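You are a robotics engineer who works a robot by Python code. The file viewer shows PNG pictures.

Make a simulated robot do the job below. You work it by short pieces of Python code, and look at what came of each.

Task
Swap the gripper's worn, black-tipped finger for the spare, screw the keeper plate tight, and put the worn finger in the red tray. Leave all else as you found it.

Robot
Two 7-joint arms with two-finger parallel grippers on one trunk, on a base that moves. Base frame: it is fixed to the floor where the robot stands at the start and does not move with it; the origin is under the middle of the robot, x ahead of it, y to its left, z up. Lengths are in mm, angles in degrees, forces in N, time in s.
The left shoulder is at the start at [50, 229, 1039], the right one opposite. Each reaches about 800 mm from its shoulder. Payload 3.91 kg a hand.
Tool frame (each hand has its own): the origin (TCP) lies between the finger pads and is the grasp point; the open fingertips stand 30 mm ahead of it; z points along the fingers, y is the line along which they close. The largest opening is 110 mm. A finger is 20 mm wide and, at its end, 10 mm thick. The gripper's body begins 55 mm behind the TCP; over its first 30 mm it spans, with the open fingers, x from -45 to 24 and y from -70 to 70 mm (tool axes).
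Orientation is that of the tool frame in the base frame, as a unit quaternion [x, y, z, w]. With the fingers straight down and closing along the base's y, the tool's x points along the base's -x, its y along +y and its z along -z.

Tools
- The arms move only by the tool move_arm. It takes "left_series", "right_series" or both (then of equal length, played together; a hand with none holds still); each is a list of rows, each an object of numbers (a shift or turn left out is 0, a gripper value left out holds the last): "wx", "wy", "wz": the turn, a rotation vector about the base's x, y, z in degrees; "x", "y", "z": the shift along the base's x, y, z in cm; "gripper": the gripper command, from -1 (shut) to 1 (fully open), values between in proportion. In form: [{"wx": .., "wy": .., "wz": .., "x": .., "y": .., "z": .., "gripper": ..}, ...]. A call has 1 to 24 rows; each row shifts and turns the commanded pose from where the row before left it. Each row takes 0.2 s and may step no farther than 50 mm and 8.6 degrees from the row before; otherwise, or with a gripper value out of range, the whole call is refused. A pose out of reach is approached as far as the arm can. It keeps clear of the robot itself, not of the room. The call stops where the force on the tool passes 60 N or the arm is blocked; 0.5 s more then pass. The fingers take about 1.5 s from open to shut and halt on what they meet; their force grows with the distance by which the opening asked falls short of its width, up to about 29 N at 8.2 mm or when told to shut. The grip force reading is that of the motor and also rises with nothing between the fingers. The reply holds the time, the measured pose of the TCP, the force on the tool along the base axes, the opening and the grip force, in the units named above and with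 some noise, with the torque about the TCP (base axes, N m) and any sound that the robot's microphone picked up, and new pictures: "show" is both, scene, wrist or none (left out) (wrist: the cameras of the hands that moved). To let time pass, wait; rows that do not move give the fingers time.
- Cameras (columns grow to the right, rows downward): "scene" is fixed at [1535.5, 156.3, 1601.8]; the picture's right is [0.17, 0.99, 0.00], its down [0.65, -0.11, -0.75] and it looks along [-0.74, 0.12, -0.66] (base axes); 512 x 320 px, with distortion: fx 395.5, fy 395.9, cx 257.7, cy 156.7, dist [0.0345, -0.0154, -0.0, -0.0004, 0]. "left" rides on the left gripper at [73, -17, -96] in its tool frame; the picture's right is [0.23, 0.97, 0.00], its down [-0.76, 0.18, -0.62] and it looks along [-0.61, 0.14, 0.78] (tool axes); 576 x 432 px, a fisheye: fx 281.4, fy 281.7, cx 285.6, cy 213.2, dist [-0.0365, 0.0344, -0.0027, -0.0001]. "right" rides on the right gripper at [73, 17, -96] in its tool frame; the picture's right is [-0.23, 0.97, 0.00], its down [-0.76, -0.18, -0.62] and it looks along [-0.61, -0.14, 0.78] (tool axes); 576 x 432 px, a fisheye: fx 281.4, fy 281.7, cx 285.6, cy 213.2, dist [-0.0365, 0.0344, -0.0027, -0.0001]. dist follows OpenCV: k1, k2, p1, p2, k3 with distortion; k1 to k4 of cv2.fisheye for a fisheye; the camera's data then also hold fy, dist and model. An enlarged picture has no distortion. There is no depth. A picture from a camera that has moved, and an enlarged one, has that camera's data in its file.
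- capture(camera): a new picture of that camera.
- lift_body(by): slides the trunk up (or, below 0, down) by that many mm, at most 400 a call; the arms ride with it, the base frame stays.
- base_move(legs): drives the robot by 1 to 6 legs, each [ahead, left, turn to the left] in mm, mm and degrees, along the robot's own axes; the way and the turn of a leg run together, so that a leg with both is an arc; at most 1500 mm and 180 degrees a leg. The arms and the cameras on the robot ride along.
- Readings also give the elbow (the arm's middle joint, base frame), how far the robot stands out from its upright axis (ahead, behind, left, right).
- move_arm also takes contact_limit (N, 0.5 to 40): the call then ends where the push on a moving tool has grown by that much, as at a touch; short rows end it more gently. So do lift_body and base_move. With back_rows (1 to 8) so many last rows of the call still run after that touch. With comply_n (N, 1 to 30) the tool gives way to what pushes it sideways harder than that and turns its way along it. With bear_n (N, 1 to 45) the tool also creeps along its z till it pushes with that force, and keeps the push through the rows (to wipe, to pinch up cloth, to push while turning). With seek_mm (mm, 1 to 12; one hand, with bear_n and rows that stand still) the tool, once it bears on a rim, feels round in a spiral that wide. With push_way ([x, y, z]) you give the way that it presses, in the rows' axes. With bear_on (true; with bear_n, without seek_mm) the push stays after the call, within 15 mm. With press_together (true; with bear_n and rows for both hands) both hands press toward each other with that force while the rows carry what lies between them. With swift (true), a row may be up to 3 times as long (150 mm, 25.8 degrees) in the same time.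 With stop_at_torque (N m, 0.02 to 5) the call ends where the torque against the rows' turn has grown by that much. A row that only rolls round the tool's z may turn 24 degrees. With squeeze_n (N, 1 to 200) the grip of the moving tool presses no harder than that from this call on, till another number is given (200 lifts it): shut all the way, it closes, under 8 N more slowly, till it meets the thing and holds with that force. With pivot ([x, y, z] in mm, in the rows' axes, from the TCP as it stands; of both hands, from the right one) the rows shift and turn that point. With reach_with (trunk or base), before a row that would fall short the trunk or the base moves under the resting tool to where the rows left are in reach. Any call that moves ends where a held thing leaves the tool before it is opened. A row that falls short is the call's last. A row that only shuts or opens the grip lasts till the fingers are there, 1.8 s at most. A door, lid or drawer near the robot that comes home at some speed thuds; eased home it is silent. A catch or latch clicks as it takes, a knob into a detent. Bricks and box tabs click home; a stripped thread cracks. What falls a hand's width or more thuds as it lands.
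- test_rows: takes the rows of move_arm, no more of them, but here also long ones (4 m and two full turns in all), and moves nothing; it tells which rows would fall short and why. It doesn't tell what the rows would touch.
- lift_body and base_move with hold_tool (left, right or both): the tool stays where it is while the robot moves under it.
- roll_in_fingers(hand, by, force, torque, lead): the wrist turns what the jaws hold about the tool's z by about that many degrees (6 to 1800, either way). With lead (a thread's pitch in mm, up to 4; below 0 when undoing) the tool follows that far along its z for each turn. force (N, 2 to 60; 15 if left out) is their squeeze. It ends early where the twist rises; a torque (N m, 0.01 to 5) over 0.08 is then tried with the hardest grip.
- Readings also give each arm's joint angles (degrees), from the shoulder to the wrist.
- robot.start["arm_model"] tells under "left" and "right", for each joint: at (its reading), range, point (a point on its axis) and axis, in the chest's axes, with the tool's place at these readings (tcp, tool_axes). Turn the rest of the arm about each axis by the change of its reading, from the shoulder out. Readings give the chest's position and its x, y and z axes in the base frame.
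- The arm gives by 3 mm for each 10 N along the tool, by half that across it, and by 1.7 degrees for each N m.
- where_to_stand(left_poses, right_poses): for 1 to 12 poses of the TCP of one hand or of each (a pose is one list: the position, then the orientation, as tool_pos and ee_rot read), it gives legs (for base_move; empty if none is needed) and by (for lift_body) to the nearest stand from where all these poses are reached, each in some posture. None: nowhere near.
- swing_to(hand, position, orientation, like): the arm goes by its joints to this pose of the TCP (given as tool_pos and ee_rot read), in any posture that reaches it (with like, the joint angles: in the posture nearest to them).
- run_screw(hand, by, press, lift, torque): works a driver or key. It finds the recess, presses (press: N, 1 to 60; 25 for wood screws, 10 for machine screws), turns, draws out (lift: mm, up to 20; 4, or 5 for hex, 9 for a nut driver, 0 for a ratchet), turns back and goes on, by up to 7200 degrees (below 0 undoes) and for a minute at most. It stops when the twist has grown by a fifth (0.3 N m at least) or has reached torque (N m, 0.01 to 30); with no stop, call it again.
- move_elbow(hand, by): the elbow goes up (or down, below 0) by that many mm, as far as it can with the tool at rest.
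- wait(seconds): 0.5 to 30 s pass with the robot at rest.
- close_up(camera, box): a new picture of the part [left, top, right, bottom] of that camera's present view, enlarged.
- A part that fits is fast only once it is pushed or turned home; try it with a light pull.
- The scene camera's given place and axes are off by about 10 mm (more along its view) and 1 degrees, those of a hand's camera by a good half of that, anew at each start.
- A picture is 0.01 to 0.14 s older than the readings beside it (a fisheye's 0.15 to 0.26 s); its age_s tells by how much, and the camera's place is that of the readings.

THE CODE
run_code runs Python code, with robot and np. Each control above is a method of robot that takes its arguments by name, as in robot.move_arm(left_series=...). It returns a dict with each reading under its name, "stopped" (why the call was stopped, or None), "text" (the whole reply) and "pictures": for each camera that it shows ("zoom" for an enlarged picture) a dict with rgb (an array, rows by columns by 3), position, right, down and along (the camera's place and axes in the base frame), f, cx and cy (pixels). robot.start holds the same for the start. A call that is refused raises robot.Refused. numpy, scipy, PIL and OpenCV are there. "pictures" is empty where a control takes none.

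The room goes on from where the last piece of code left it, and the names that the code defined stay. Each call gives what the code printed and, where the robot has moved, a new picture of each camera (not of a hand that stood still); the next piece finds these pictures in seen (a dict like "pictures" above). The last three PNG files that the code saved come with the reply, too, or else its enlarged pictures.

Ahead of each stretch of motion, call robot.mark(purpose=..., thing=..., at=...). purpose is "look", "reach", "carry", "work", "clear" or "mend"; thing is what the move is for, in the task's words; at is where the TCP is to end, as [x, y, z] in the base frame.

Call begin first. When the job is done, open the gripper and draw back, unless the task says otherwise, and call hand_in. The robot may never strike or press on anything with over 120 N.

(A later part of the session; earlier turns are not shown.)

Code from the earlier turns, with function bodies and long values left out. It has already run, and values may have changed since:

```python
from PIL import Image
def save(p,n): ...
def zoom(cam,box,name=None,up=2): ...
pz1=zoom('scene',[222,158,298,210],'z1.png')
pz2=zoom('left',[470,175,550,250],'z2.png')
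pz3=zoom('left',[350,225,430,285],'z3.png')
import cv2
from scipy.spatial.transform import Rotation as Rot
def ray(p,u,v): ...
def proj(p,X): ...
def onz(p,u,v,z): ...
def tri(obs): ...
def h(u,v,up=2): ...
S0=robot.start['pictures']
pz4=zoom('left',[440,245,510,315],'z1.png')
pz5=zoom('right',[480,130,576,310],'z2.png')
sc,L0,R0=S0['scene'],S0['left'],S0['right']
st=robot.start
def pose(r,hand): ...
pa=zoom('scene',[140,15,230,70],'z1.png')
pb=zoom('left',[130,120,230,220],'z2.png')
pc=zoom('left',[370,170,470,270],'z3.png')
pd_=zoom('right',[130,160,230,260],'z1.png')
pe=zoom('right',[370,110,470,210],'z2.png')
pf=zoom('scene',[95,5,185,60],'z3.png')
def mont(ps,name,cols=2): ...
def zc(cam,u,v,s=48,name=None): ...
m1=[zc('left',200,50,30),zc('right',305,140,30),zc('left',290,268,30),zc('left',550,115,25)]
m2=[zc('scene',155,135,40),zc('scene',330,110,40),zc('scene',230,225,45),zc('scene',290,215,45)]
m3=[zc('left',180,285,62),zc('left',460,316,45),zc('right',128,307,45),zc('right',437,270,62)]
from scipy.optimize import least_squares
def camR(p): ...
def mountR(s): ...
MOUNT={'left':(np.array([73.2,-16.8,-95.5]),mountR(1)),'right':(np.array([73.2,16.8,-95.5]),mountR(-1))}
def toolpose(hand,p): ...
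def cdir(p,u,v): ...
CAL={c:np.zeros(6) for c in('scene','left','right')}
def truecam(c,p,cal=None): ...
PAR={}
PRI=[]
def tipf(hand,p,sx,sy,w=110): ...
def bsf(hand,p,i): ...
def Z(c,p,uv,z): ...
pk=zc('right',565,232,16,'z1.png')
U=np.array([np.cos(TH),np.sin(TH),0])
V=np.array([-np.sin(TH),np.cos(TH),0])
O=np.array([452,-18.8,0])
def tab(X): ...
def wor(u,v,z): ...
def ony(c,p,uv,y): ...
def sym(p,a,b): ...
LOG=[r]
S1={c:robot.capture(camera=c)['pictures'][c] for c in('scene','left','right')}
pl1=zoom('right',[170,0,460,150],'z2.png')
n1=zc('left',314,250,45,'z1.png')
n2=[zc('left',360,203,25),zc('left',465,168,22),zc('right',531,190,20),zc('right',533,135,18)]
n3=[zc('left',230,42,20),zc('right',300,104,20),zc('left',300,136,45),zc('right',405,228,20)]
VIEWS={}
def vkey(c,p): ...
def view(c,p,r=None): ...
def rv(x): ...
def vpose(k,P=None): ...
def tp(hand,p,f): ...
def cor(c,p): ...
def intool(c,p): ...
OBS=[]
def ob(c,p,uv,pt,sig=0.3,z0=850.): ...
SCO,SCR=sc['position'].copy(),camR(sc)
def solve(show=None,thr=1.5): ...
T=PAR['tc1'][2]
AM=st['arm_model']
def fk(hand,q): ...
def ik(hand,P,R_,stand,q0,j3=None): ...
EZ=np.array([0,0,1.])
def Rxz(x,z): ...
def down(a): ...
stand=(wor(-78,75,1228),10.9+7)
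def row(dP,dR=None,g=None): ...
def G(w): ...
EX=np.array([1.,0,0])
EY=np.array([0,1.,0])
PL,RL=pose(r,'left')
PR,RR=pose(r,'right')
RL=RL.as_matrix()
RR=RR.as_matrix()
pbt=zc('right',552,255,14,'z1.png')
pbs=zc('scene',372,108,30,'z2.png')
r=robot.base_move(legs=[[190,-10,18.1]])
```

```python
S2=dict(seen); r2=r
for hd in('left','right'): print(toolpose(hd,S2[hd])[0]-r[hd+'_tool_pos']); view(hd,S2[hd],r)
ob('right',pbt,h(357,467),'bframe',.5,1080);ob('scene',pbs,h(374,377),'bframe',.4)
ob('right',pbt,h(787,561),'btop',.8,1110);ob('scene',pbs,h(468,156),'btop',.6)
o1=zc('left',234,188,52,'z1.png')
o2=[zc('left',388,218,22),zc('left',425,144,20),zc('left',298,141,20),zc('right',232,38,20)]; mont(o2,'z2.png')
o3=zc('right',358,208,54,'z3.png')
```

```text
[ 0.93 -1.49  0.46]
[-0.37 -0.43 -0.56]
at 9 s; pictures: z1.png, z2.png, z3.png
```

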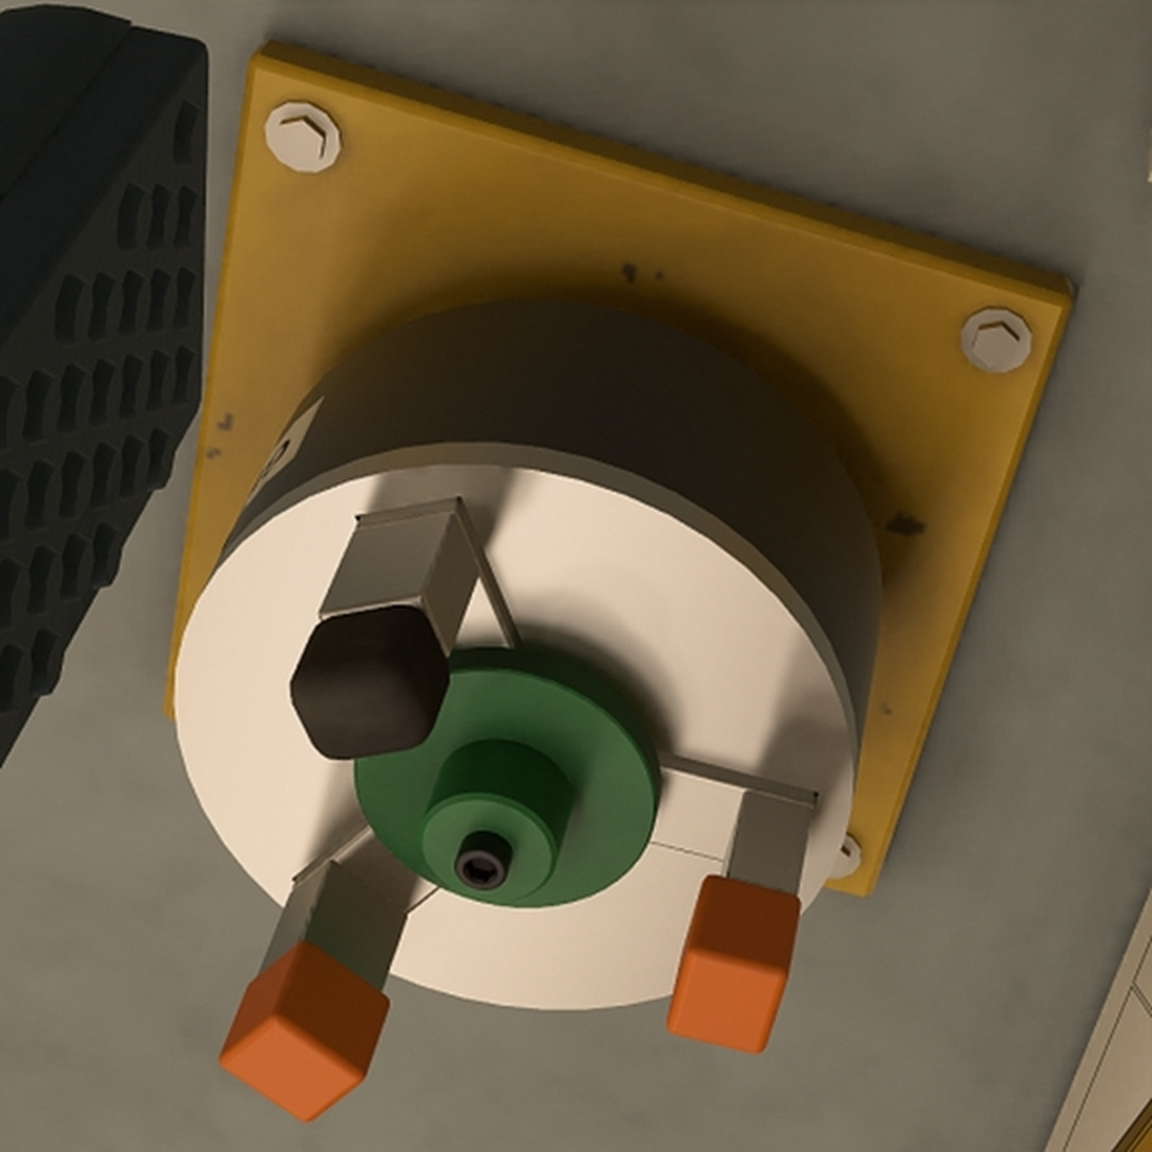

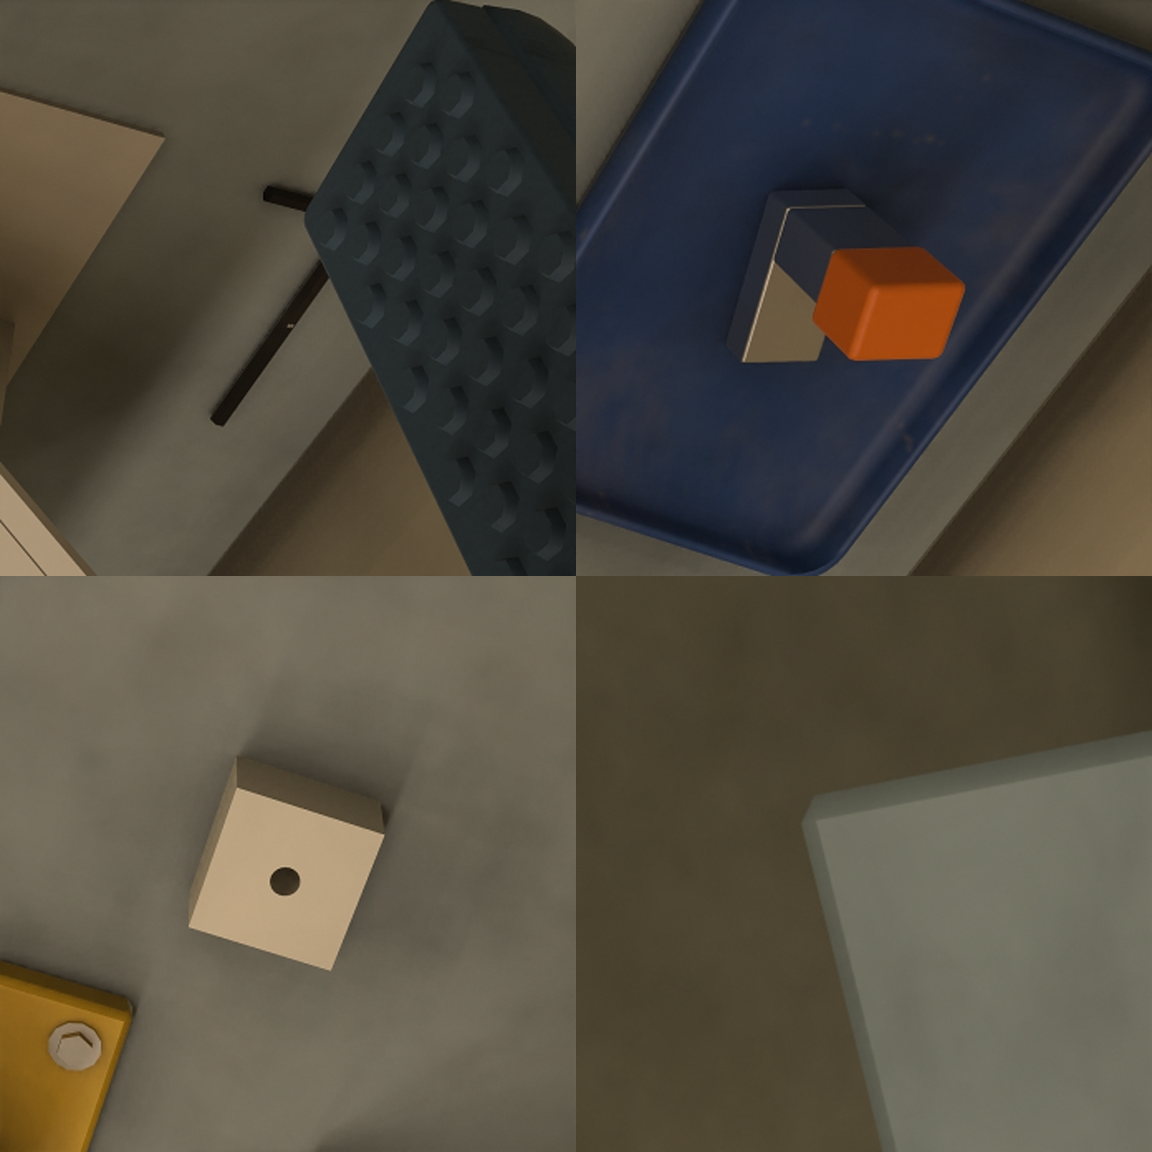

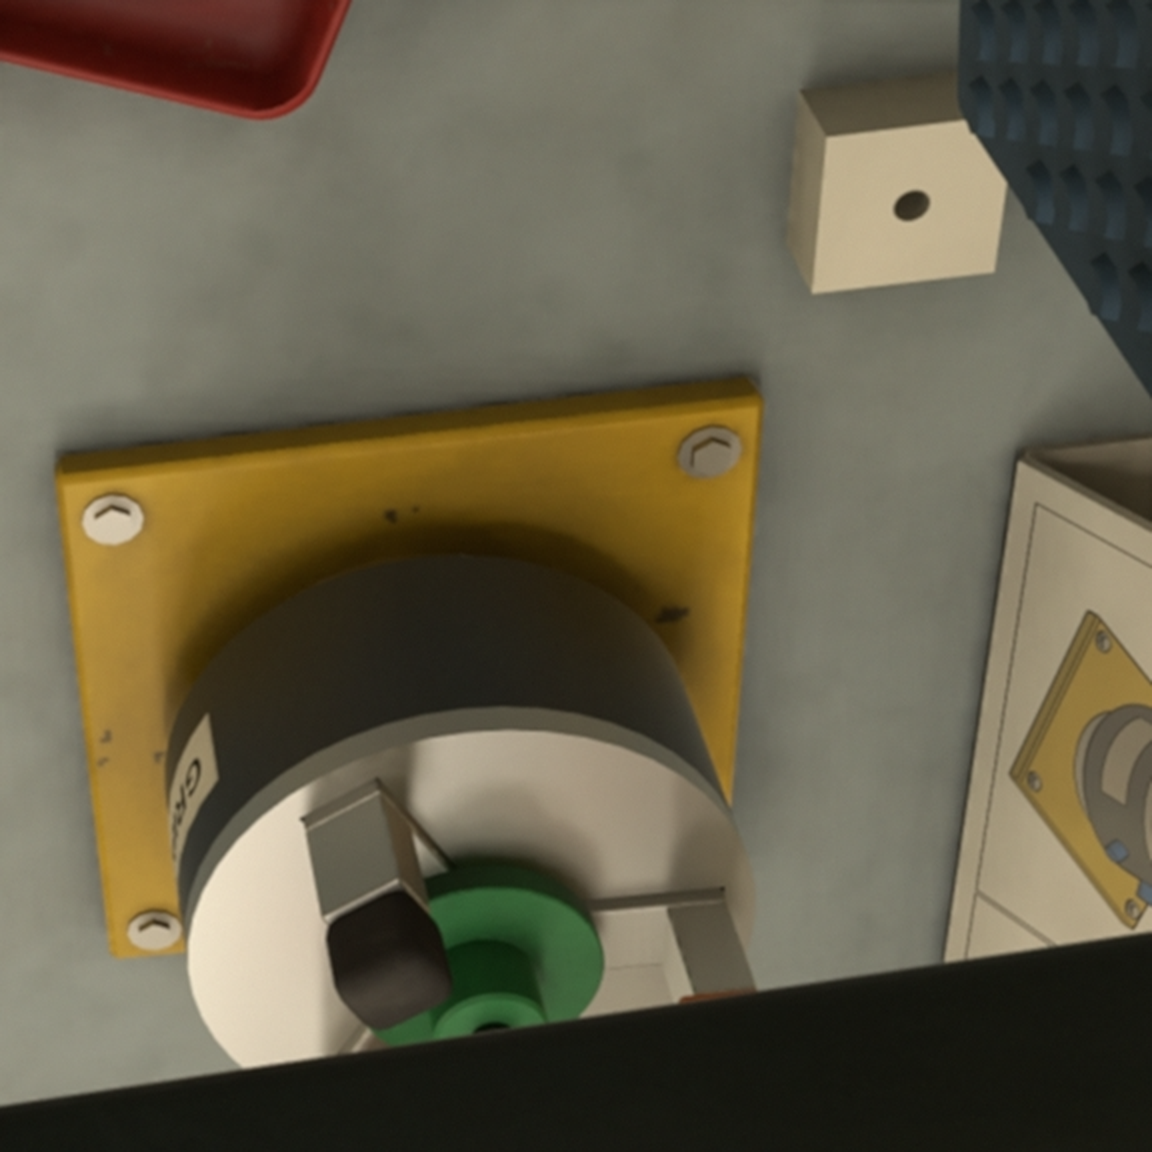

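```python
def mo(c,ps,uv,pt,sig=.3,z0=850.):
    H,W=ps[0]['rgb'].shape[:2]; i=int(uv[0]//W)+2*int(uv[1]//H); ob(c,ps[i],(uv[0]%W,uv[1]%H),pt,sig,z0)
for n,uv in [('b1',(303,136.5)),('b4',(996,340)),('screw',(480,868)),('pk1',(356,516)),('wf1',(322,615))]: ob('left',o1,h(*uv),n,.25)
ob('left',o1,h(460,496),'pk2',.25,947);ob('left',n1,h(475,476),'pk2',.3);ob('right',o3,h(378,778),'pk2',.4)
ob('left',o1,h(818,793),'pk3',.25,947);ob('left',n1,h(863,656),'pk3',.3);ob('right',o3,h(724,887),'pk3',.4)
for n,uv in [('b1',(113,519)),('b4',(709.5,452)),('b2',(154,930)),('pk1',(300,819)),('wb1',(827,137)),('wb3',(994,272))]: ob('right',o3,h(*uv),n,.3)
ob('right',o3,h(911.5,205),'wbh',.25,870);ob('left',pz3,h(442,552.5),'wbh',.2);ob('left',n2[0],(313.5,235.5),'wbh',.25)
for n,uv in [('wbh',(285,881)),('wb1',(237,787)),('wb2',(384,835)),('wb3',(331,970))]: mo('left',o2,uv,n,.25)
for n,uv in [('sp1',(788,209)),('sp2',(743,361)),('sp3',(866,206))]: mo('left',o2,uv,n,.3)
mo('right',o2,(817,821),'tc1',.4)
mo('left',o2,(290,326),'kmark',.3,854);mo('right',n2,(283,893),'kmark',.4);ob('right',pk,h(794,572),'kmark',.4)
mo('left',o2,(165,138),'bfoot',.3,852);mo('right',n2,(79,853),'bfoot',.4);ob('right',pk,h(210,465),'bfoot',.4)
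PRI.append(lambda P:[(P['b1'][2]-P['b2'][2])/.1,(P['b1'][2]-P['b4'][2])/.1,(P['pk1'][2]-P['pk2'][2])/.1,(P['pk1'][2]-P['pk3'][2])/.1])
solve()
T=PAR['tc1'][2]
for n,uv in [('short',(266,193)),('long',(217,423))]: print(n,tab(Z('left',o2[0],uv,T+2.5)))
print('btop',tab(PAR['btop']),'edge',tab(Z('left',o2[0],(300,462),T)),'strut',tab(Z('left',o2[0],(8,385),T+3)))
for hh,vc in((-42,240),(-50,240)):
  stand=(wor(-290,vc,1229),10.9+hh)
  for P in(wor(428,583,880),wor(400,560,1050),wor(380,480,1180)):
    for j3 in(-50,-90,-130):
        q,e,el=ik('left',P,Rxz(-V,-EZ),stand,np.array([100,60,j3,60,-60,90,-90.]),j3); print(hh,q.round(0),round(e,1),el.round(0))
```

```text
scene [ 1.45 -0.12 -0.09 -0.41 -7.32  7.46] +- [0.16 0.08 0.08 1.59 3.33 2.53]
left [ 0.23 -1.05 -0.24 -6.85  0.84  1.1 ] +- [0.11 0.05 0.04 0.16 0.51 0.81]
right [-0.12 -0.75 -0.03  0.63  4.46  5.01] +- [0.1  0.04 0.04 0.12 0.5  0.8 ]
tip [ 9.74 55.67 30.03] +- [0.06 0.23 0.69]
bs [ 23.53  25.    45.62 -64.2 ] +- [0.27 0.17 0.29 0.8 ]
wb1 [707.72 322.61 871.47] +- [0.91 0.57 1.17]
wb2 [700.33 361.78 871.45] +- [0.91 0.63 1.17]
wb3 [739.15 369.34 871.49] +- [0.97 0.66 1.17]
tc1 [451.9  -18.11 849.53] +- [0.72 0.4  1.17]
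tc2 [328.55 621.42 849.51] +- [1.73 2.16 1.45]
kb [758.85 661.24 852.75] +- [2.97 3.92 1.89]
sp1 [567.71 558.21 865.03] +- [0.84 1.01 1.22]
sp2 [602.43 578.99 865.01] +- [0.9  1.08 1.22]
sp3 [557.96 574.45 865.04] +- [0.84 1.05 1.22]
bd [801.1  401.11 854.76] +- [1.35 1.01 1.55]
v_left_404.5_103.5_1209.6 [ 0.05 -0.01 -0.03 -0.68 -0.55  0.65] +- [0.05 0.05 0.04 0.33 0.29 0.33]
v_left_405.0_102.7_1399.0 [ 0.01 -0.01 -0.01 -0.85  0.61  1.09] +- [0.04 0.04 0.04 0.34 0.33 0.32]
v_right_278.5_4.8_1208.9 [-0.08 -0.   -0.03  0.67  0.75  0.52] +- [0.05 0.05 0.04 0.34 0.33 0.36]
v_right_280.4_4.9_1399.3 [-0.05  0.03  0.08 -1.11  1.03 -0.22] +- [0.04 0.05 0.04 0.36 0.36 0.36]
b1 [824.7  180.25 862.41] +- [1.06 0.5  1.29]
b2 [965.63 207.44 862.4 ] +- [1.41 0.61 1.3 ]
b4 [797.34 321.56 862.41] +- [1.04 0.63 1.29]
screw [881.48 264.51 982.9 ] +- [1.13 0.55 1.25]
pk1 [844.32 218.78 947.79] +- [1.05 0.5  1.22]
wf1 [844.45 220.23 979.66] +- [1.05 0.5  1.23]
wf0 [844.58 219.87 950.85] +- [1.09 0.54 1.25]
v_left_522.7_223.6_1400.7 [-0.    0.02  0.03 -0.51  1.25 -0.5 ] +- [0.05 0.05 0.04 0.37 0.34 0.32]
v_right_428.9_97.0_1399.4 [-0.01 -0.01  0.09  0.33  0.29  0.34] +- [0.05 0.05 0.04 0.34 0.34 0.34]
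bframe [ 784.23  534.36 1088.  ] +- [1.11 1.08 1.24]
btop [ 772.25  547.67 1114.75] +- [1.23 1.2  1.31]
pk2 [830.89 234.2  947.8 ] +- [1.03 0.51 1.22]
pk3 [860.3  319.75 947.79] +- [1.13 0.64 1.22]
wbh [723.43 345.97 871.4 ] +- [0.98 0.66 1.3 ]
kmark [801.09 673.08 854.85] +- [1.48 1.8  1.71]
bfoot [763.27 588.85 852.7 ] +- [1.28 1.41 1.59]
outliers []
short [429.7  578.9  852.03]
long [521.79 614.99 852.03]
btop [ 421.59  495.69 1114.75] edge [530.76 653.69 849.53] strut [528.58 538.95 852.53]
-42 [ 34.  77. -50.  39. -85.  71. -91.] 0.0 [ 143.  559. 1164.]
-42 [ 58.  79. -90.  39. -68.  66. -92.] 0.0 [ 152.  554. 1186.]
-42 [  82.   77. -130.   39.  -51.   61.  -96.] 0.0 [ 162.  542. 1205.]
-42 [ 45.  97. -50.  66. -84.  87. -77.] 0.0 [ 104.  610. 1252.]
-42 [ 93.  95. -90.  66. -91.  92. -76.] 0.0 [ 104.  611. 1229.]
-42 [ 140.   97. -130.   66.  -99.   97.  -77.] 0.0 [ 105.  609. 1205.]
-42 [112.  88. -86.  75. -97. 115. -63.] 2.3 [ 129.  587. 1242.]
-42 [123.  88. -97.  74. -96. 115. -63.] 0.4 [ 128.  587. 1245.]
-42 [ 154.   87. -130.   74.  -94.  113.  -63.] 0.0 [ 126.  589. 1252.]
-50 [  6.  88. -50.  42. -55.  61. -97.] 0.0 [ 164.  536. 1207.]
-50 [ 43.  89. -90.  42. -52.  60. -97.] 0.0 [ 166.  534. 1210.]
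-50 [  81.   88. -130.   42.  -49.   59.  -98.] 0.0 [ 168.  532. 1212.]
-50 [  6. 119. -59.  69. -37.  62. -94.] 0.0 [ 129.  530. 1366.]
-50 [ 94. 107. -90.  69. -93.  93. -79.] 0.0 [ 102.  599. 1224.]
-50 [ 160.  114. -118.   69. -129.  115.  -87.] 0.1 [ 122.  558. 1125.]
-50 [ 71. 103. -50.  77. -90. 112. -64.] 0.0 [ 120.  583. 1260.]
-50 [ 84. 101. -59.  78. -95. 115. -65.] 0.3 [ 125.  579. 1244.]
-50 [ 84. 101. -59.  78. -95. 115. -64.] 0.8 [ 125.  579. 1244.]
at 9 s; pictures: none, as the robot has not moved
```

```python
from scipy.spatial.transform import Slerp
from scipy.interpolate import PchipInterpolator
CMD={hd:[np.array(r[hd+'_tool_pos'],float),Rot.from_quat(r[hd+'_ee_rot']).as_matrix()] for hd in('left','right')}
def sync(hd): CMD[hd]=[np.array(r[hd+'_tool_pos'],float),Rot.from_quat(r[hd+'_ee_rot']).as_matrix()]
def plan(hd,wps,n=None,step=40,rstep=7.5,g=None,ease=.35):
    Ps=[CMD[hd][0]];Rs=[CMD[hd][1]]
    for P,R_ in wps: Ps.append(np.array(P,float));Rs.append(Rs[-1] if R_ is None else R_)
    L=[0]
    for i in range(1,len(Ps)): L.append(L[-1]+max(np.linalg.norm(Ps[i]-Ps[i-1])/step,np.degrees(Rot.from_matrix(Rs[i]@Rs[i-1].T).magnitude())/rstep,1e-3))
    L=np.array(L);f=PchipInterpolator(L,np.array([tab(p) for p in Ps]));sl=Slerp(L,Rot.from_matrix(Rs))
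    N=n or max(1,int(np.ceil(L[-1]*(1+ease))))
    while True:
        t=np.linspace(0,1,N+1);s=np.clip(L[-1]*(t-ease*np.sin(2*np.pi*t)/(2*np.pi)),0,L[-1])
        PP=np.array([wor(*x) for x in f(s)]);RR=sl(s).as_matrix()
        rows=[row(PP[i+1]-PP[i],RR[i+1]@RR[i].T,g) for i in range(N)]
        if n or all(np.linalg.norm([w['x'],w['y'],w['z']])<4.95 and np.linalg.norm([w['wx'],w['wy'],w['wz']])<8.5 for w in rows): break
        N+=1
    return rows,[PP[-1],RR[-1]]
def rep(*hands):
    for hd in hands:
        P,R_=pose(r,hd)
        print(hd,'t',r['time_s'],'pos',P,'tab',tab(P).round(1),'err',P-CMD[hd][0],np.degrees((R_*Rot.from_matrix(CMD[hd][1]).inv()).as_rotvec()),'\n  F',r[hd+'_ft_force'],'M',r[hd+'_moment'],'w',r[hd+'_gripper_width'],r[hd+'_grasp_force'],'q',r[hd+'_joint angles'],'elbow',tab(r[hd+'_elbow']).round(0))
    print('  chest',tab(r['chest position']).round(0),round(r['robot x, y, heading'][2]-10.9,1),'stopped:',r['stopped'],[l for l in r['text'].split('\n') if l.split(':')[0] not in st])
def go(hd,wps,n=None,step=40,rstep=7.5,g=None,ease=.35,still=0,**kw):
    global r
    rows,end=plan(hd,wps,n,step,rstep,g,ease); rows+=[row(np.zeros(3))]*still
    for i in range(0,len(rows),24):
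        r=robot.move_arm(**{hd+'_series':rows[i:i+24]},**kw); LOG.append(r)
        if r['stopped']: break
    CMD[hd]=end; rep(hd)
    if r['stopped'] or np.linalg.norm(np.array(r[hd+'_tool_pos'])-end[0])>4: sync(hd)
def test(hd,wps,**k):
    rows,_=plan(hd,wps,n=20,**k); print(robot.test_rows(**{hd+'_series':rows})['text'])
def leg(p0,p1):
    th=np.radians(p1[2]-p0[2]); d=rv([0,0,-(p0[2]+p1[2])/2])[:2,:2]@(np.array(p1[:2])-p0[:2])/np.sinc(th/2/np.pi); return [float(d[0]),float(d[1]),float(np.degrees(th))]
def bp(u,v,a): return [*wor(u,v,0)[:2],a+10.9]
def dt(a): return down(a+10.9)
robot.mark(purpose='reach',thing='hex key',at=[764,634,880])
w=[(wor(300,375,1060),dt(225))]
test('left',w)
go('left',w,g=G(22))
print(leg(r['robot x, y, heading'],bp(-284,195,-55)))
```

```text
every row is in reach
left t 11.7 pos [ 674.6  407.1 1059.2] tab [ 299.1  376.1 1059.2] err [-1.08  0.94 -0.8 ] [ 0.1   0.05 -0.21] 
  F [0.5, -0.1, 0.5] M [-0.02, -0.01, -0.02] w 21.8 0.1 q [100.6, 28.3, -107.6, 58.6, -75.5, 84.5, -112.3] elbow [  17.  475. 1276.]
  chest [-278.   87. 1229.] 5.3 stopped: None ["left joints allow a turn about the tool's z of: [60.0, -290.0]", 'stops so far: 1']
[-50.9449092307066, 99.269164859512, -60.300000000000004]
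at 12 s; pictures: scene, left
```

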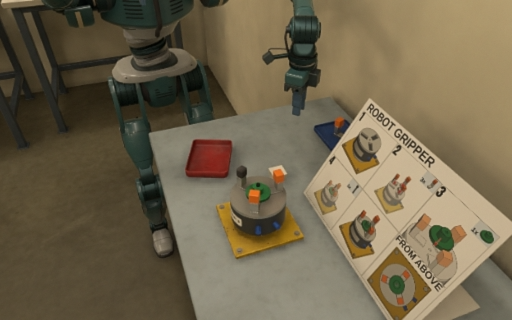

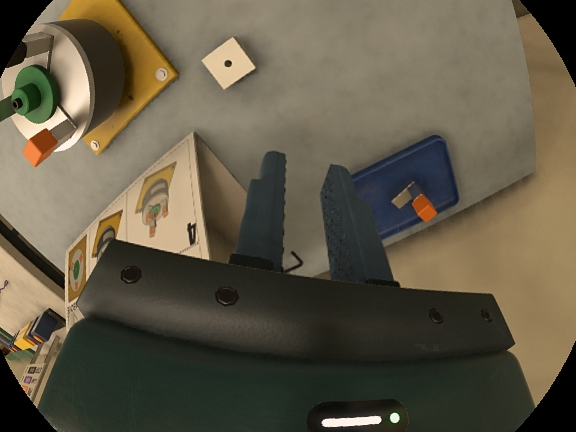

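```python
S3=dict(seen); view('left',S3['left'],r); print(toolpose('left',S3['left'])[0]-r['left_tool_pos'])
def mark_(c,p,pts,name,up=2):
    im=cv2.resize(p['rgb'],None,fx=up,fy=up,interpolation=cv2.INTER_CUBIC)
    for q in proj(cor(c,p),pts):
        x,y=(q+.5)*up-.5
        if abs(x)<1e4 and abs(y)<1e4: cv2.drawMarker(im,(int(round(x)),int(round(y))),(255,0,255),cv2.MARKER_CROSS,9,1)
    Image.fromarray(im).save(name)
q1=zoom('scene',[230,0,380,125])
t_,Rt=vpose(vkey('left',S3['left']))
mark_('scene',q1,[t_+Rt@np.array(x) for x in [(73,-17,-96),(100,-17,-96),(130,-17,-96),(100,-17,-130),(0,0,-190),(-45,0,-55),(0,0,30),(-45,0,-190)]],'z1.png')
q2=[zc('left',229,63,30),zc('left',293,260,22),zc('left',412,200,28),zc('left',305,175,45)]; mont(q2,'z2.png')
q3=[zc('left',160,75,22),zc('left',95,143,20),zc('left',24,100,22),zc('left',60,45,25)]; mont(q3,'z3.png')
```

```text
[0.13 0.67 1.17]
at 12 s; pictures: z1.png, z2.png, z3.png
```

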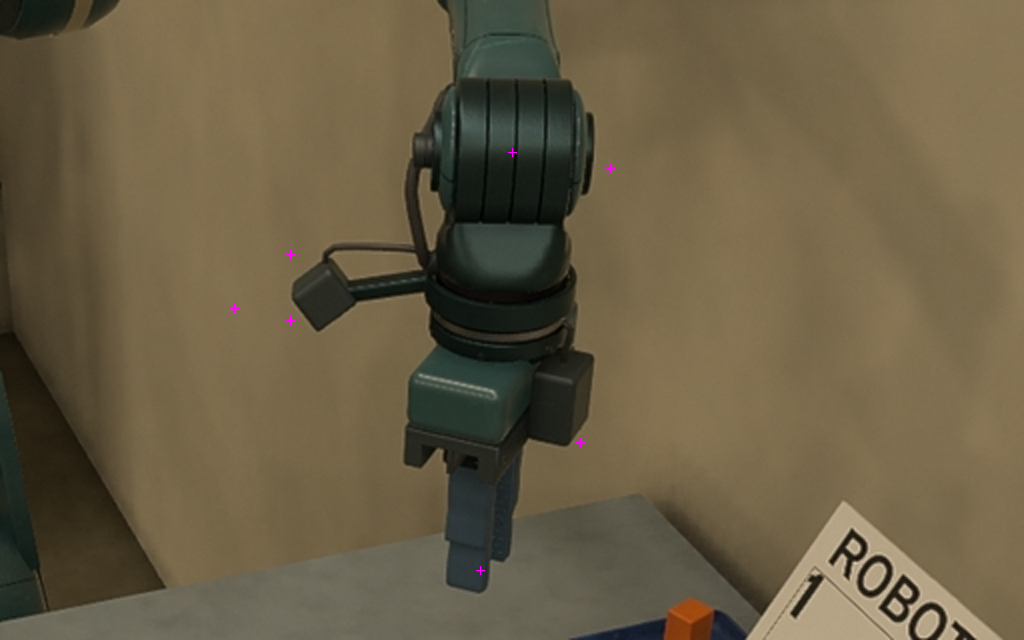

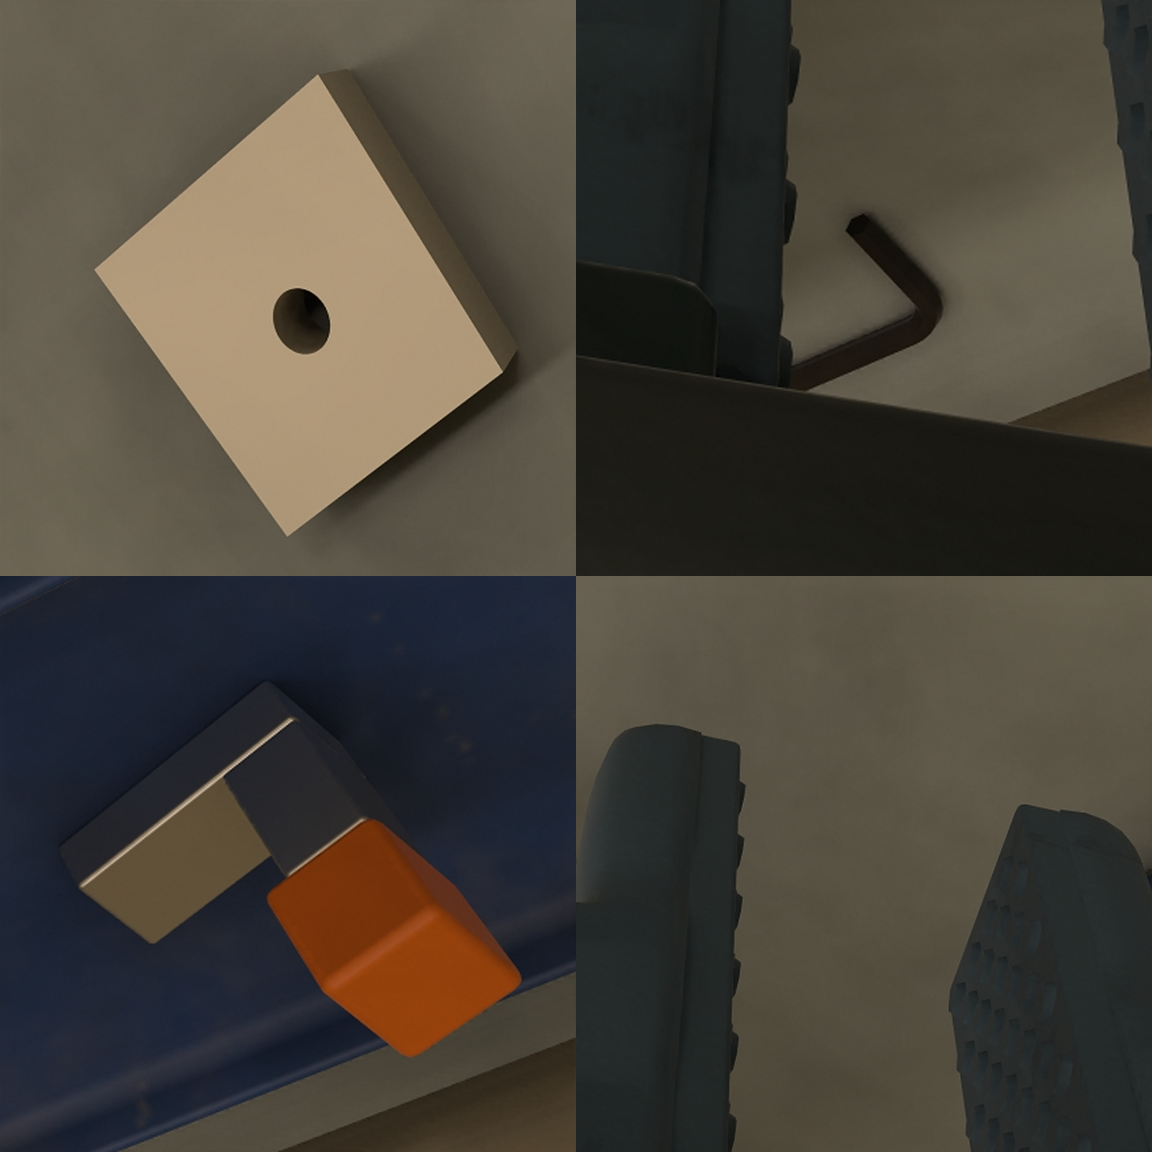

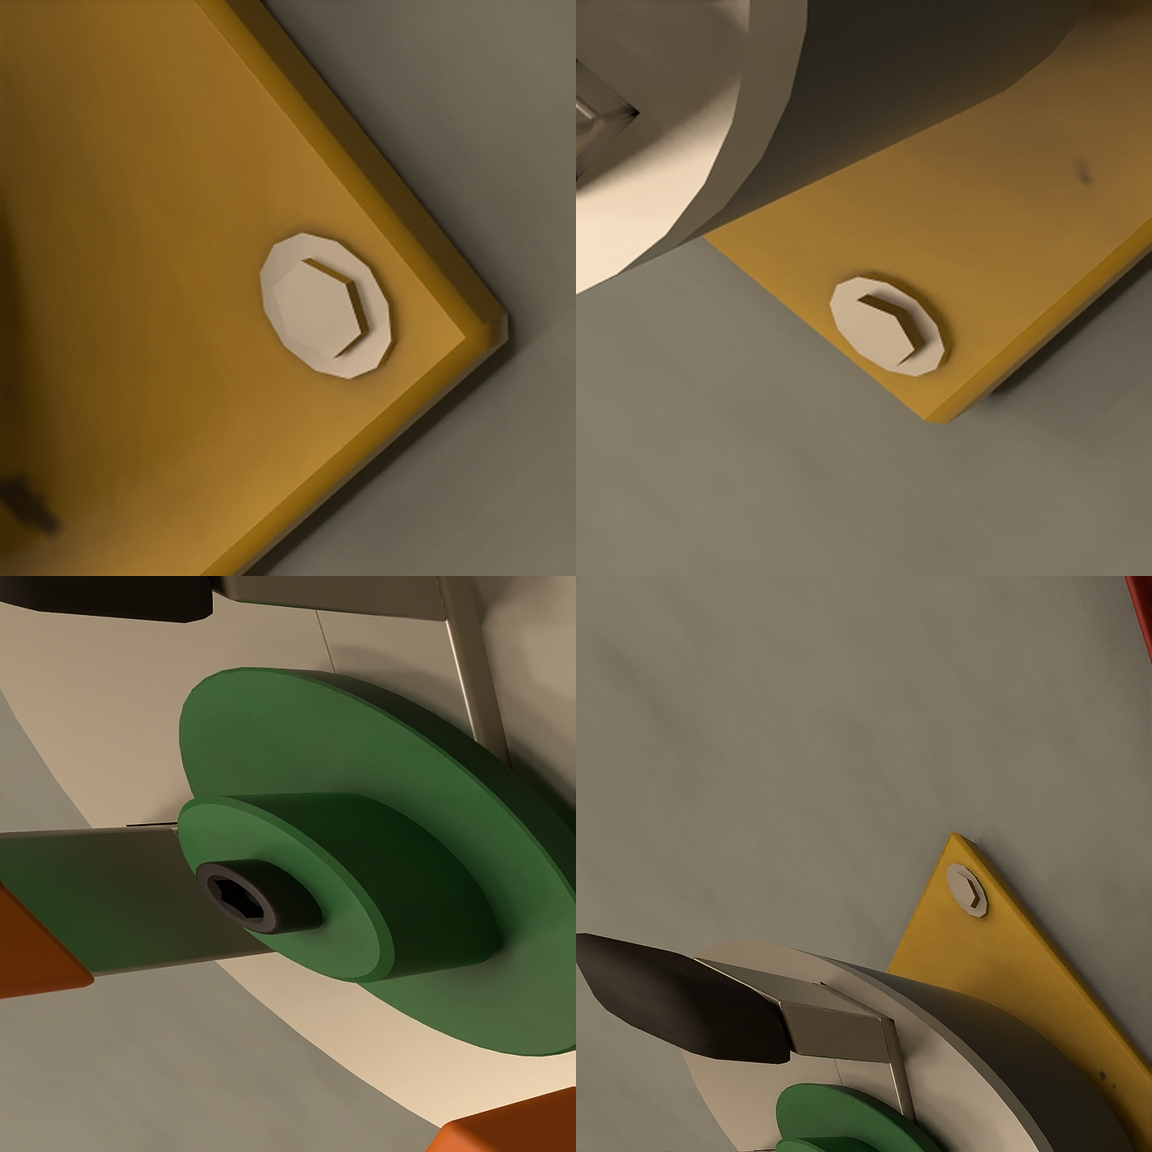

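```python
for n,uv in [('wbh',(301.5,321)),('wb1',(318,74)),('wb2',(502,372)),('wb3',(287,537)),('sp1',(293,719)),('sp2',(82,887))]: mo('left',q2,uv,n,.25)
mo('left',q2,(741,743),tipf('left',S3['left'],1,-1,21.9),.12);mo('left',q2,(1019,803),tipf('left',S3['left'],1,1,21.9),.12);mo('left',q2,(948,1003),tipf('left',S3['left'],-1,1,21.9),.15)
for n,uv in [('b4',(325.5,305.5)),('b3',(887,326)),('pk3',(639,113)),('screw',(236,897)),('b1',(966.5,890))]: mo('left',q3,uv,n,.25,862)
ob('scene',m2[3],(807-512,585.5-320),'b3',.5)
mo('left',q2,(856,225),'kshort',.3,852);mo('left',o2,(266,193),'kshort',.4);ob('right',pk,h(587,412),'kshort',.4)
solve(['tip','tc1','screw','kshort','kmark','wbh','sp1','sp2','sp3','b1','b2','b3','b4'])
print(tab(PAR['kshort']))
r=robot.base_move(legs=[leg(r['robot x, y, heading'],bp(-284,195,-55))],hold_tool='left'); LOG.append(r); sync('right'); rep('left','right')
```

```text
scene [ 1.44 -0.13 -0.1   0.39 -6.71  5.09] +- [0.13 0.07 0.06 1.43 2.59 1.67]
left [ 0.18 -1.02 -0.25 -6.93  0.68  1.05] +- [0.06 0.05 0.04 0.14 0.46 0.6 ]
right [-0.18 -0.74 -0.03  0.62  4.32  4.96] +- [0.07 0.04 0.04 0.11 0.46 0.6 ]
tip [ 9.77 55.68 30.02] +- [0.04 0.09 0.69]
tc1 [452.36 -18.04 848.96] +- [0.46 0.35 1.09]
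screw [882.54 265.04 982.67] +- [0.65 0.42 0.94]
kshort [765.65 633.12 851.2 ] +- [0.82 1.21 1.38]
kmark [802.21 674.67 854.35] +- [0.99 1.33 1.42]
wbh [724.3  346.69 870.91] +- [0.52 0.43 0.99]
sp1 [568.2  559.12 864.57] +- [0.47 0.62 0.96]
sp2 [603.04 580.1  864.54] +- [0.5  0.67 0.96]
sp3 [558.46 575.46 864.57] +- [0.49 0.67 0.97]
b1 [825.75 180.71 862.  ] +- [0.59 0.41 0.97]
b2 [967.02 207.98 862.  ] +- [0.81 0.5  0.97]
b3 [940.19 349.67 862.08] +- [0.82 0.55 1.08]
b4 [798.39 322.26 862.  ] +- [0.57 0.44 0.97]
outliers [(114, 'left', 'f', 0.63)]
[431.26 580.85 851.2 ]
left t 20.8 pos [ 679.5  398.8 1060.1] tab [ 302.4  367.  1060.1] err [ 3.82 -7.36  0.1 ] [-0.1  -0.31 -1.13] 
  F [0.2, -0.5, 0.4] M [0.01, -0.01, 0.01] w 21.8 0.0 q [117.8, 124.5, -97.8, 111.5, -99.3, 109.5, -93.8] elbow [  79.  544. 1156.]
right t 20.8 pos [ 379.9 -139.2 1302.7] tab [ -93.6 -104.6 1302.7] err [0. 0. 0.] [0. 0. 0.] 
  F [-0.7, -0.2, 0.0] M [0.03, 0.0, 0.02] w 110.2 0.1 q [113.7, 12.5, -67.7, 90.6, -64.0, 115.1, -91.3] elbow [-331. -235. 1360.]
  chest [-280.  193. 1228.] -56.1 stopped: None ['stops so far: 1']
at 21 s; pictures: scene, right, left
```

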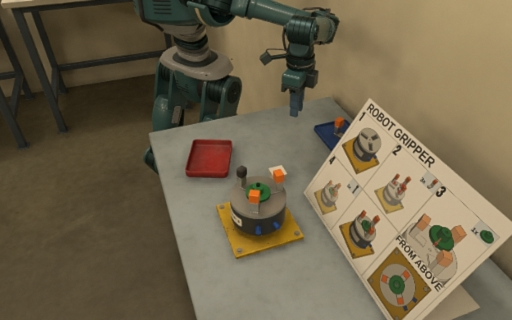

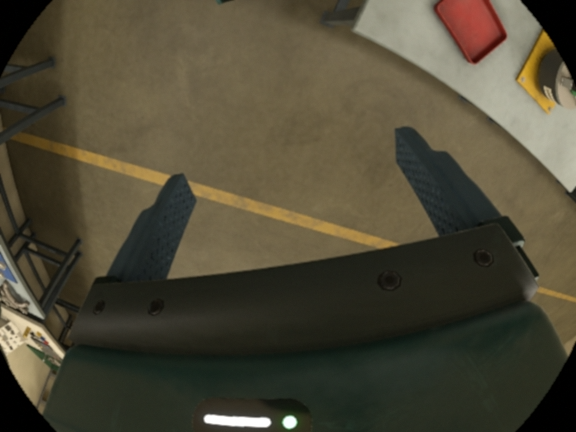

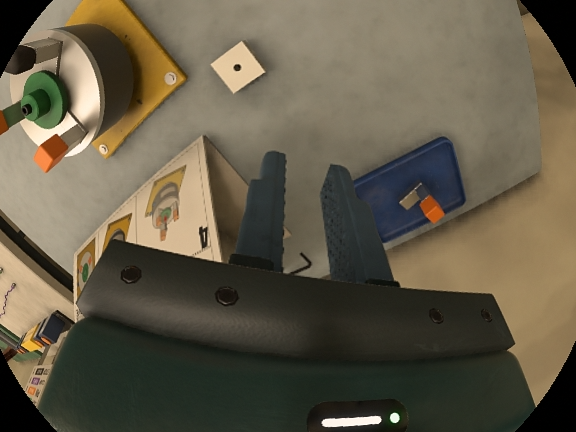

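```python
sync('left'); S4=dict(seen); r4=r
def boxpts(x,y,z,n=5): return np.array(np.meshgrid(np.linspace(*x,n),np.linspace(*y,n),np.linspace(*z,n))).reshape(3,-1).T
def handpts(s=1): return np.vstack([boxpts((-24,24),(-59,59),(-115,-55)),boxpts((-46,-24),(-18,18),(-110,-58)),boxpts((65,104),(-36*s,-2*s),(-128,-88)),boxpts((-10,10),(-26,26),(-55,30))]+[np.array([[46*np.cos(a),46*np.sin(a),z] for a in np.linspace(0,6.28,16) for z in(-120,-150,-190,-225)])])
def clear(hd,rows):
    P,R_=CMD[hd][0].copy(),CMD[hd][1].copy();HP=handpts(1 if hd=='left' else -1);out=[]
    a=np.array([251,853.]);b=np.array([499,1114.])
    for w in rows:
        P=P+10*np.array([w['x'],w['y'],w['z']]);R_=rv([w['wx'],w['wy'],w['wz']])@R_
        X=P+HP@R_.T-O;X=np.stack([X@U,X@V,X[:,2]],1)
        t=np.clip((X[:,1:]-a)@(b-a)/((b-a)@(b-a)),0,1);d2=np.linalg.norm(X[:,1:]-a-t[:,None]*(b-a),axis=1)
        out.append((int(np.hypot(d2,np.maximum(0,422-X[:,0])).min()-2),int(660-X[:,1].max())))
    print('board,wall',out)
w=[(wor(340,485,1020),dt(235)),(wor(372,558,985),dt(252)),(wor(431,583,915),dt(270))]
rows,_=plan('left',w,step=32); clear('left',rows)
print(robot.test_rows(left_series=rows+[row([0,2,-35])])['text'])
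```

```text
board,wall [(94, 220), (85, 205), (71, 189), (57, 169), (37, 148), (19, 124), (8, 100), (12, 73), (18, 53), (18, 44), (4, 37), (9, 32), (21, 31), (32, 31)]
every row is in reach
at 21 s; pictures: scene
```

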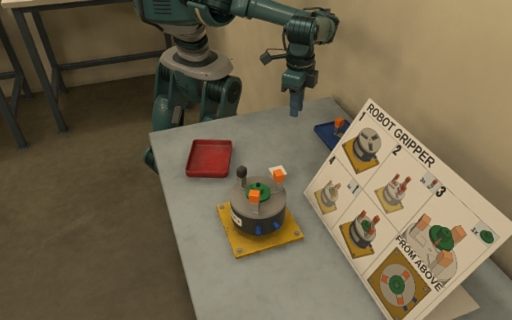

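```python
for w in ([(wor(325,485,995),dt(232)),(wor(362,562,950),dt(245)),(wor(431,583,912),dt(270))],
          [(wor(330,500,985),dt(230)),(wor(378,570,940),dt(245)),(wor(431,583,910),dt(270))]):
    rows,_=plan('left',w,step=32); clear('left',rows)
```

```text
board,wall [(96, 220), (87, 206), (76, 190), (64, 172), (46, 151), (36, 129), (28, 105), (34, 78), (40, 57), (43, 45), (34, 38), (19, 33), (23, 31), (29, 30), (34, 30)]
board,wall [(96, 220), (88, 205), (77, 190), (67, 172), (50, 152), (39, 130), (31, 108), (28, 85), (36, 62), (41, 45), (36, 37), (24, 33), (22, 31), (27, 30), (32, 30), (35, 31)]
at 21 s; pictures: none, as the robot has not moved
```

```python
go('left',w,step=32,g=G(18))
S5=robot.capture(camera='left')['pictures']; view('left',S5['left'],r); print(toolpose('left',S5['left'])[0]-r['left_tool_pos'])
k1=zc('left',280,160,75,'z1.png')
```

```text
left t 24.3 pos [766.  636.5 909.5] tab [432.2 584.1 909.5] err [ 1.02  1.32 -0.5 ] [-0.23 -0.1   0.13] 
  F [0.8, 0.5, -0.5] M [-0.05, 0.0, 0.0] w 17.5 0.0 q [131.4, 109.2, -130.9, 34.1, -96.0, 79.0, -103.8] elbow [ 152.  494. 1163.]
  chest [-280.  194. 1228.] -56.1 stopped: None ["left joints allow a turn about the tool's z of: [60.0, -270.0]", 'stops so far: 1']
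[ 0.25 -0.14  2.29]
at 24 s; pictures: scene, left, z1.png
```

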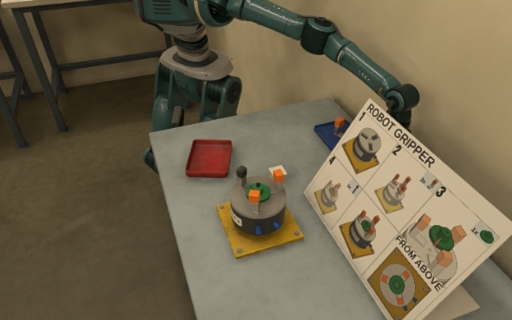

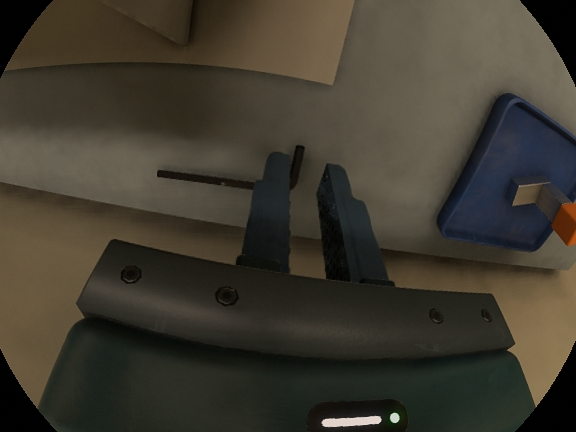

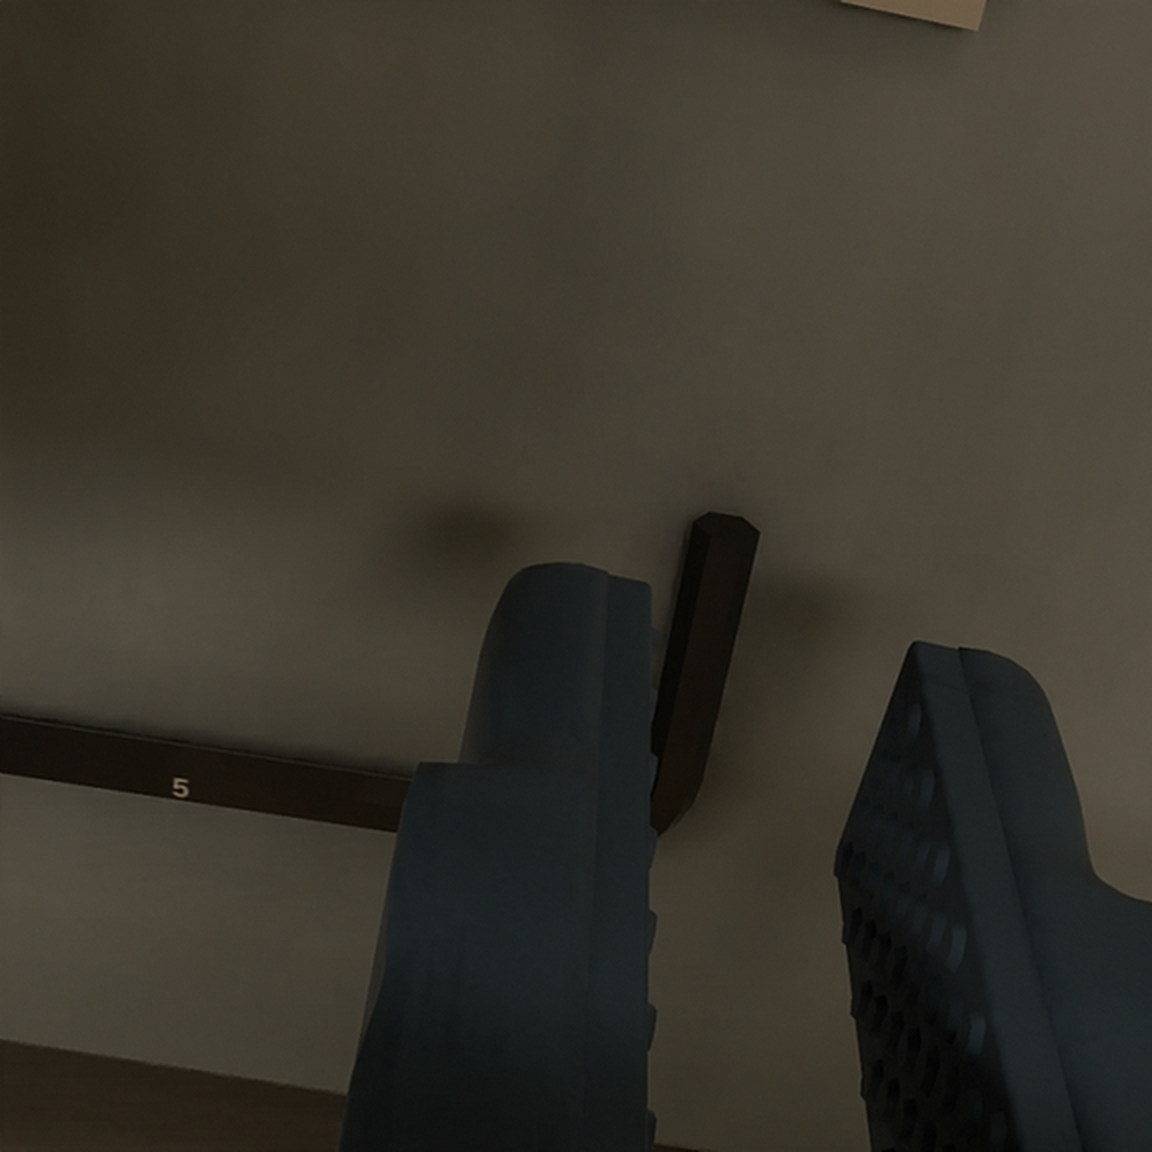

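```python
def view(c,p,r=None):
    k=vkey(c,p)
    if k not in VIEWS:
        t,Rt=toolpose(c,p); VIEWS[k]=dict(t=t,R=Rt,mu=np.zeros(6),sg=np.array([.08]*3+[.8]*3)); PAR[k]=np.zeros(6)
        PRI.append(lambda P,k=k:(P[k]-VIEWS[k]['mu'])/VIEWS[k]['sg'])
    if r is not None:
        v=VIEWS[k];P_,R_=pose(r,c); v['d']=np.r_[np.degrees((R_*Rot.from_matrix(v['R']).inv()).as_rotvec()),P_-v['t']]
        v['mu']=v['d']*[.5,.5,.5,.6,.6,.6]; v['sg']=np.array([.08]*3+[.6]*3); PAR[k]=v['mu'].copy()
    return k
for hd in('left','right'): view(hd,S0[hd],st); view(hd,S1[hd],LOG[0]); view(hd,S2[hd],LOG[1])
view('left',S3['left'],LOG[2]); view('left',S5['left'],r)
OBS[114]=OBS[114][:4]+(2,)
for n,uv in [('kmark',(181,788)),('bfoot',(976,30)),('kshort',(726,527))]: ob('left',k1,h(*uv),n,.15)
solve(['tc1','screw','kshort','kmark','bfoot'])
for k,v in VIEWS.items(): print(k,'read-cam',v['d'],'fit',PAR[k])
zk=PAR['kshort'][2]
a=tab(Z('left',k1,h(760,532),zk));b=tab(Z('left',k1,h(705,770),zk));print(a,b,np.degrees(np.arctan2(*(b-a)[[1,0]])),tab(Z('left',k1,h(692,522),zk)))
a=tab(Z('left',k1,h(0,773),zk+2.5));b=tab(Z('left',k1,h(396,831),zk+2.5));print(a,b,np.degrees(np.arctan2(*(a-b)[[1,0]])))
print(tab(PAR['kmark']),tab(PAR['kshort']),tab(Z('left',S5['left'],(157,173.5),zk)))
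KEY0=(PAR['kshort'].copy(),PAR['kmark'].copy())
```

```text
scene [ 1.36 -0.09 -0.11  0.2  -7.63  3.  ] +- [0.13 0.07 0.07 1.5  2.78 1.71]
left [ 0.08 -1.04 -0.24 -6.89  0.44  1.11] +- [0.07 0.05 0.04 0.15 0.47 0.61]
right [-0.27 -0.73 -0.01  0.59  4.09  5.  ] +- [0.08 0.05 0.04 0.13 0.47 0.61]
tc1 [453.17 -17.94 848.44] +- [0.54 0.42 1.13]
screw [883.57 265.2  983.05] +- [0.73 0.43 1.02]
kshort [767.07 633.95 851.29] +- [0.61 0.69 1.15]
kmark [802.56 674.81 855.81] +- [0.69 0.95 1.29]
bfoot [766.89 591.96 851.  ] +- [0.61 0.56 1.1 ]
outliers [(100, 'left', 'kmark', 0.51), (102, 'right', 'kmark', 0.7), (103, 'left', 'bfoot', 0.7), (105, 'right', 'bfoot', 0.7), (124, 'left', 'kmark', 0.28)]
v_left_404.5_103.5_1209.6 read-cam [ 0.08 -0.02 -0.04 -0.95 -0.63  0.95] fit [ 0.06 -0.02 -0.03 -0.22 -0.37  0.4 ]
v_left_405.0_102.7_1399.0 read-cam [ 0.04 -0.02 -0.03 -0.75  1.03  1.14] fit [ 0.04 -0.02 -0.01 -0.86  0.41  1.16]
v_right_278.5_4.8_1208.9 read-cam [-0.19  0.02  0.04  0.77  0.82  0.39] fit [-0.06 -0.   -0.04  0.71  0.75  0.32]
v_right_280.4_4.9_1399.3 read-cam [-0.13  0.03  0.03 -1.2   1.07 -0.23] fit [-0.    0.05  0.09 -1.19  0.89 -0.24]
v_left_522.7_223.6_1400.7 read-cam [-0.01  0.08  0.01 -0.93  1.49 -0.46] fit [ 0.05 -0.03  0.06 -0.21  1.01 -0.17]
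v_right_428.9_97.0_1399.4 read-cam [ 0.03 -0.04  0.18  0.37  0.43  0.56] fit [ 0.02 -0.03  0.1   0.39  0.26  0.4 ]
v_left_647.7_337.6_1155.8 read-cam [-0.   -0.07 -0.12 -0.13 -0.67 -1.17] fit [-0.07 -0.05 -0.06  0.52 -0.63 -0.62]
v_left_796.7_568.0_1007.5 read-cam [-0.05 -0.11  0.05 -0.25  0.14 -2.29] fit [-0.06 -0.02 -0.07 -1.17 -0.11 -1.96]
[429.91 581.14 851.29] [428.68 605.09 851.29] 92.94726742520761 [435.76 581.57 851.29]
[491.93 618.67 853.79] [455.56 616.64 853.79] 3.1934869787878593
[475.39 614.81 855.81] [432.81 581.39 851.29] [523.51 619.09 851.29]
at 24 s; pictures: none, as the robot has not moved
```

```python
KP=wor(432.5,586.3,880);KR=dt(273)
go('left',[(KP+[0,0,3],KR)],n=4,g=G(14))
go('left',[(KP+[0,0,-3.6],KR)],n=11,ease=0,contact_limit=2.5)
k2=zc('left',290,185,60,'z1.png')
```

```text
left t 25.5 pos [766.8 641.1 883.6] tab [433.9 588.5 883.6] err [0.97 2.39 0.6 ] [-0.09  0.07 -0.41] 
  F [0.9, -0.2, -0.5] M [0.01, 0.02, 0.0] w 13.9 0.2 q [148.7, 109.1, -142.3, 24.5, -101.1, 77.4, -106.6] elbow [ 165.  471. 1142.]
  chest [-280.  194. 1228.] -56.1 stopped: None ["left joints allow a turn about the tool's z of: [60.0, -280.0]", 'stops so far: 1']
left t 27.8 pos [766.8 638.9 879.9] tab [433.5 586.3 879.9] err [0.97 0.19 3.5 ] [-0.09  0.07 -0.41] 
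  F [0.9, 0.0, -0.2] M [0.02, 0.01, 0.0] w 13.9 0.1 q [152.9, 110.5, -138.1, 24.2, -109.3, 78.8, -107.0] elbow [ 165.  469. 1135.]
  chest [-280.  194. 1227.] -56.1 stopped: stopped in row 9 (left hand): the force on the tool changed by as much as was asked; the commanded pose now lies on the row's line, as far along as the tool got ["left joints allow a turn about the tool's z of: [60.0, -280.0]", 'stops so far: 1', "stopped in row 9 (left hand): the force on the tool changed by as much as was asked; the commanded pose now lies on the row's line, as far along as the tool got"]
at 28 s; pictures: scene, left, z1.png
```

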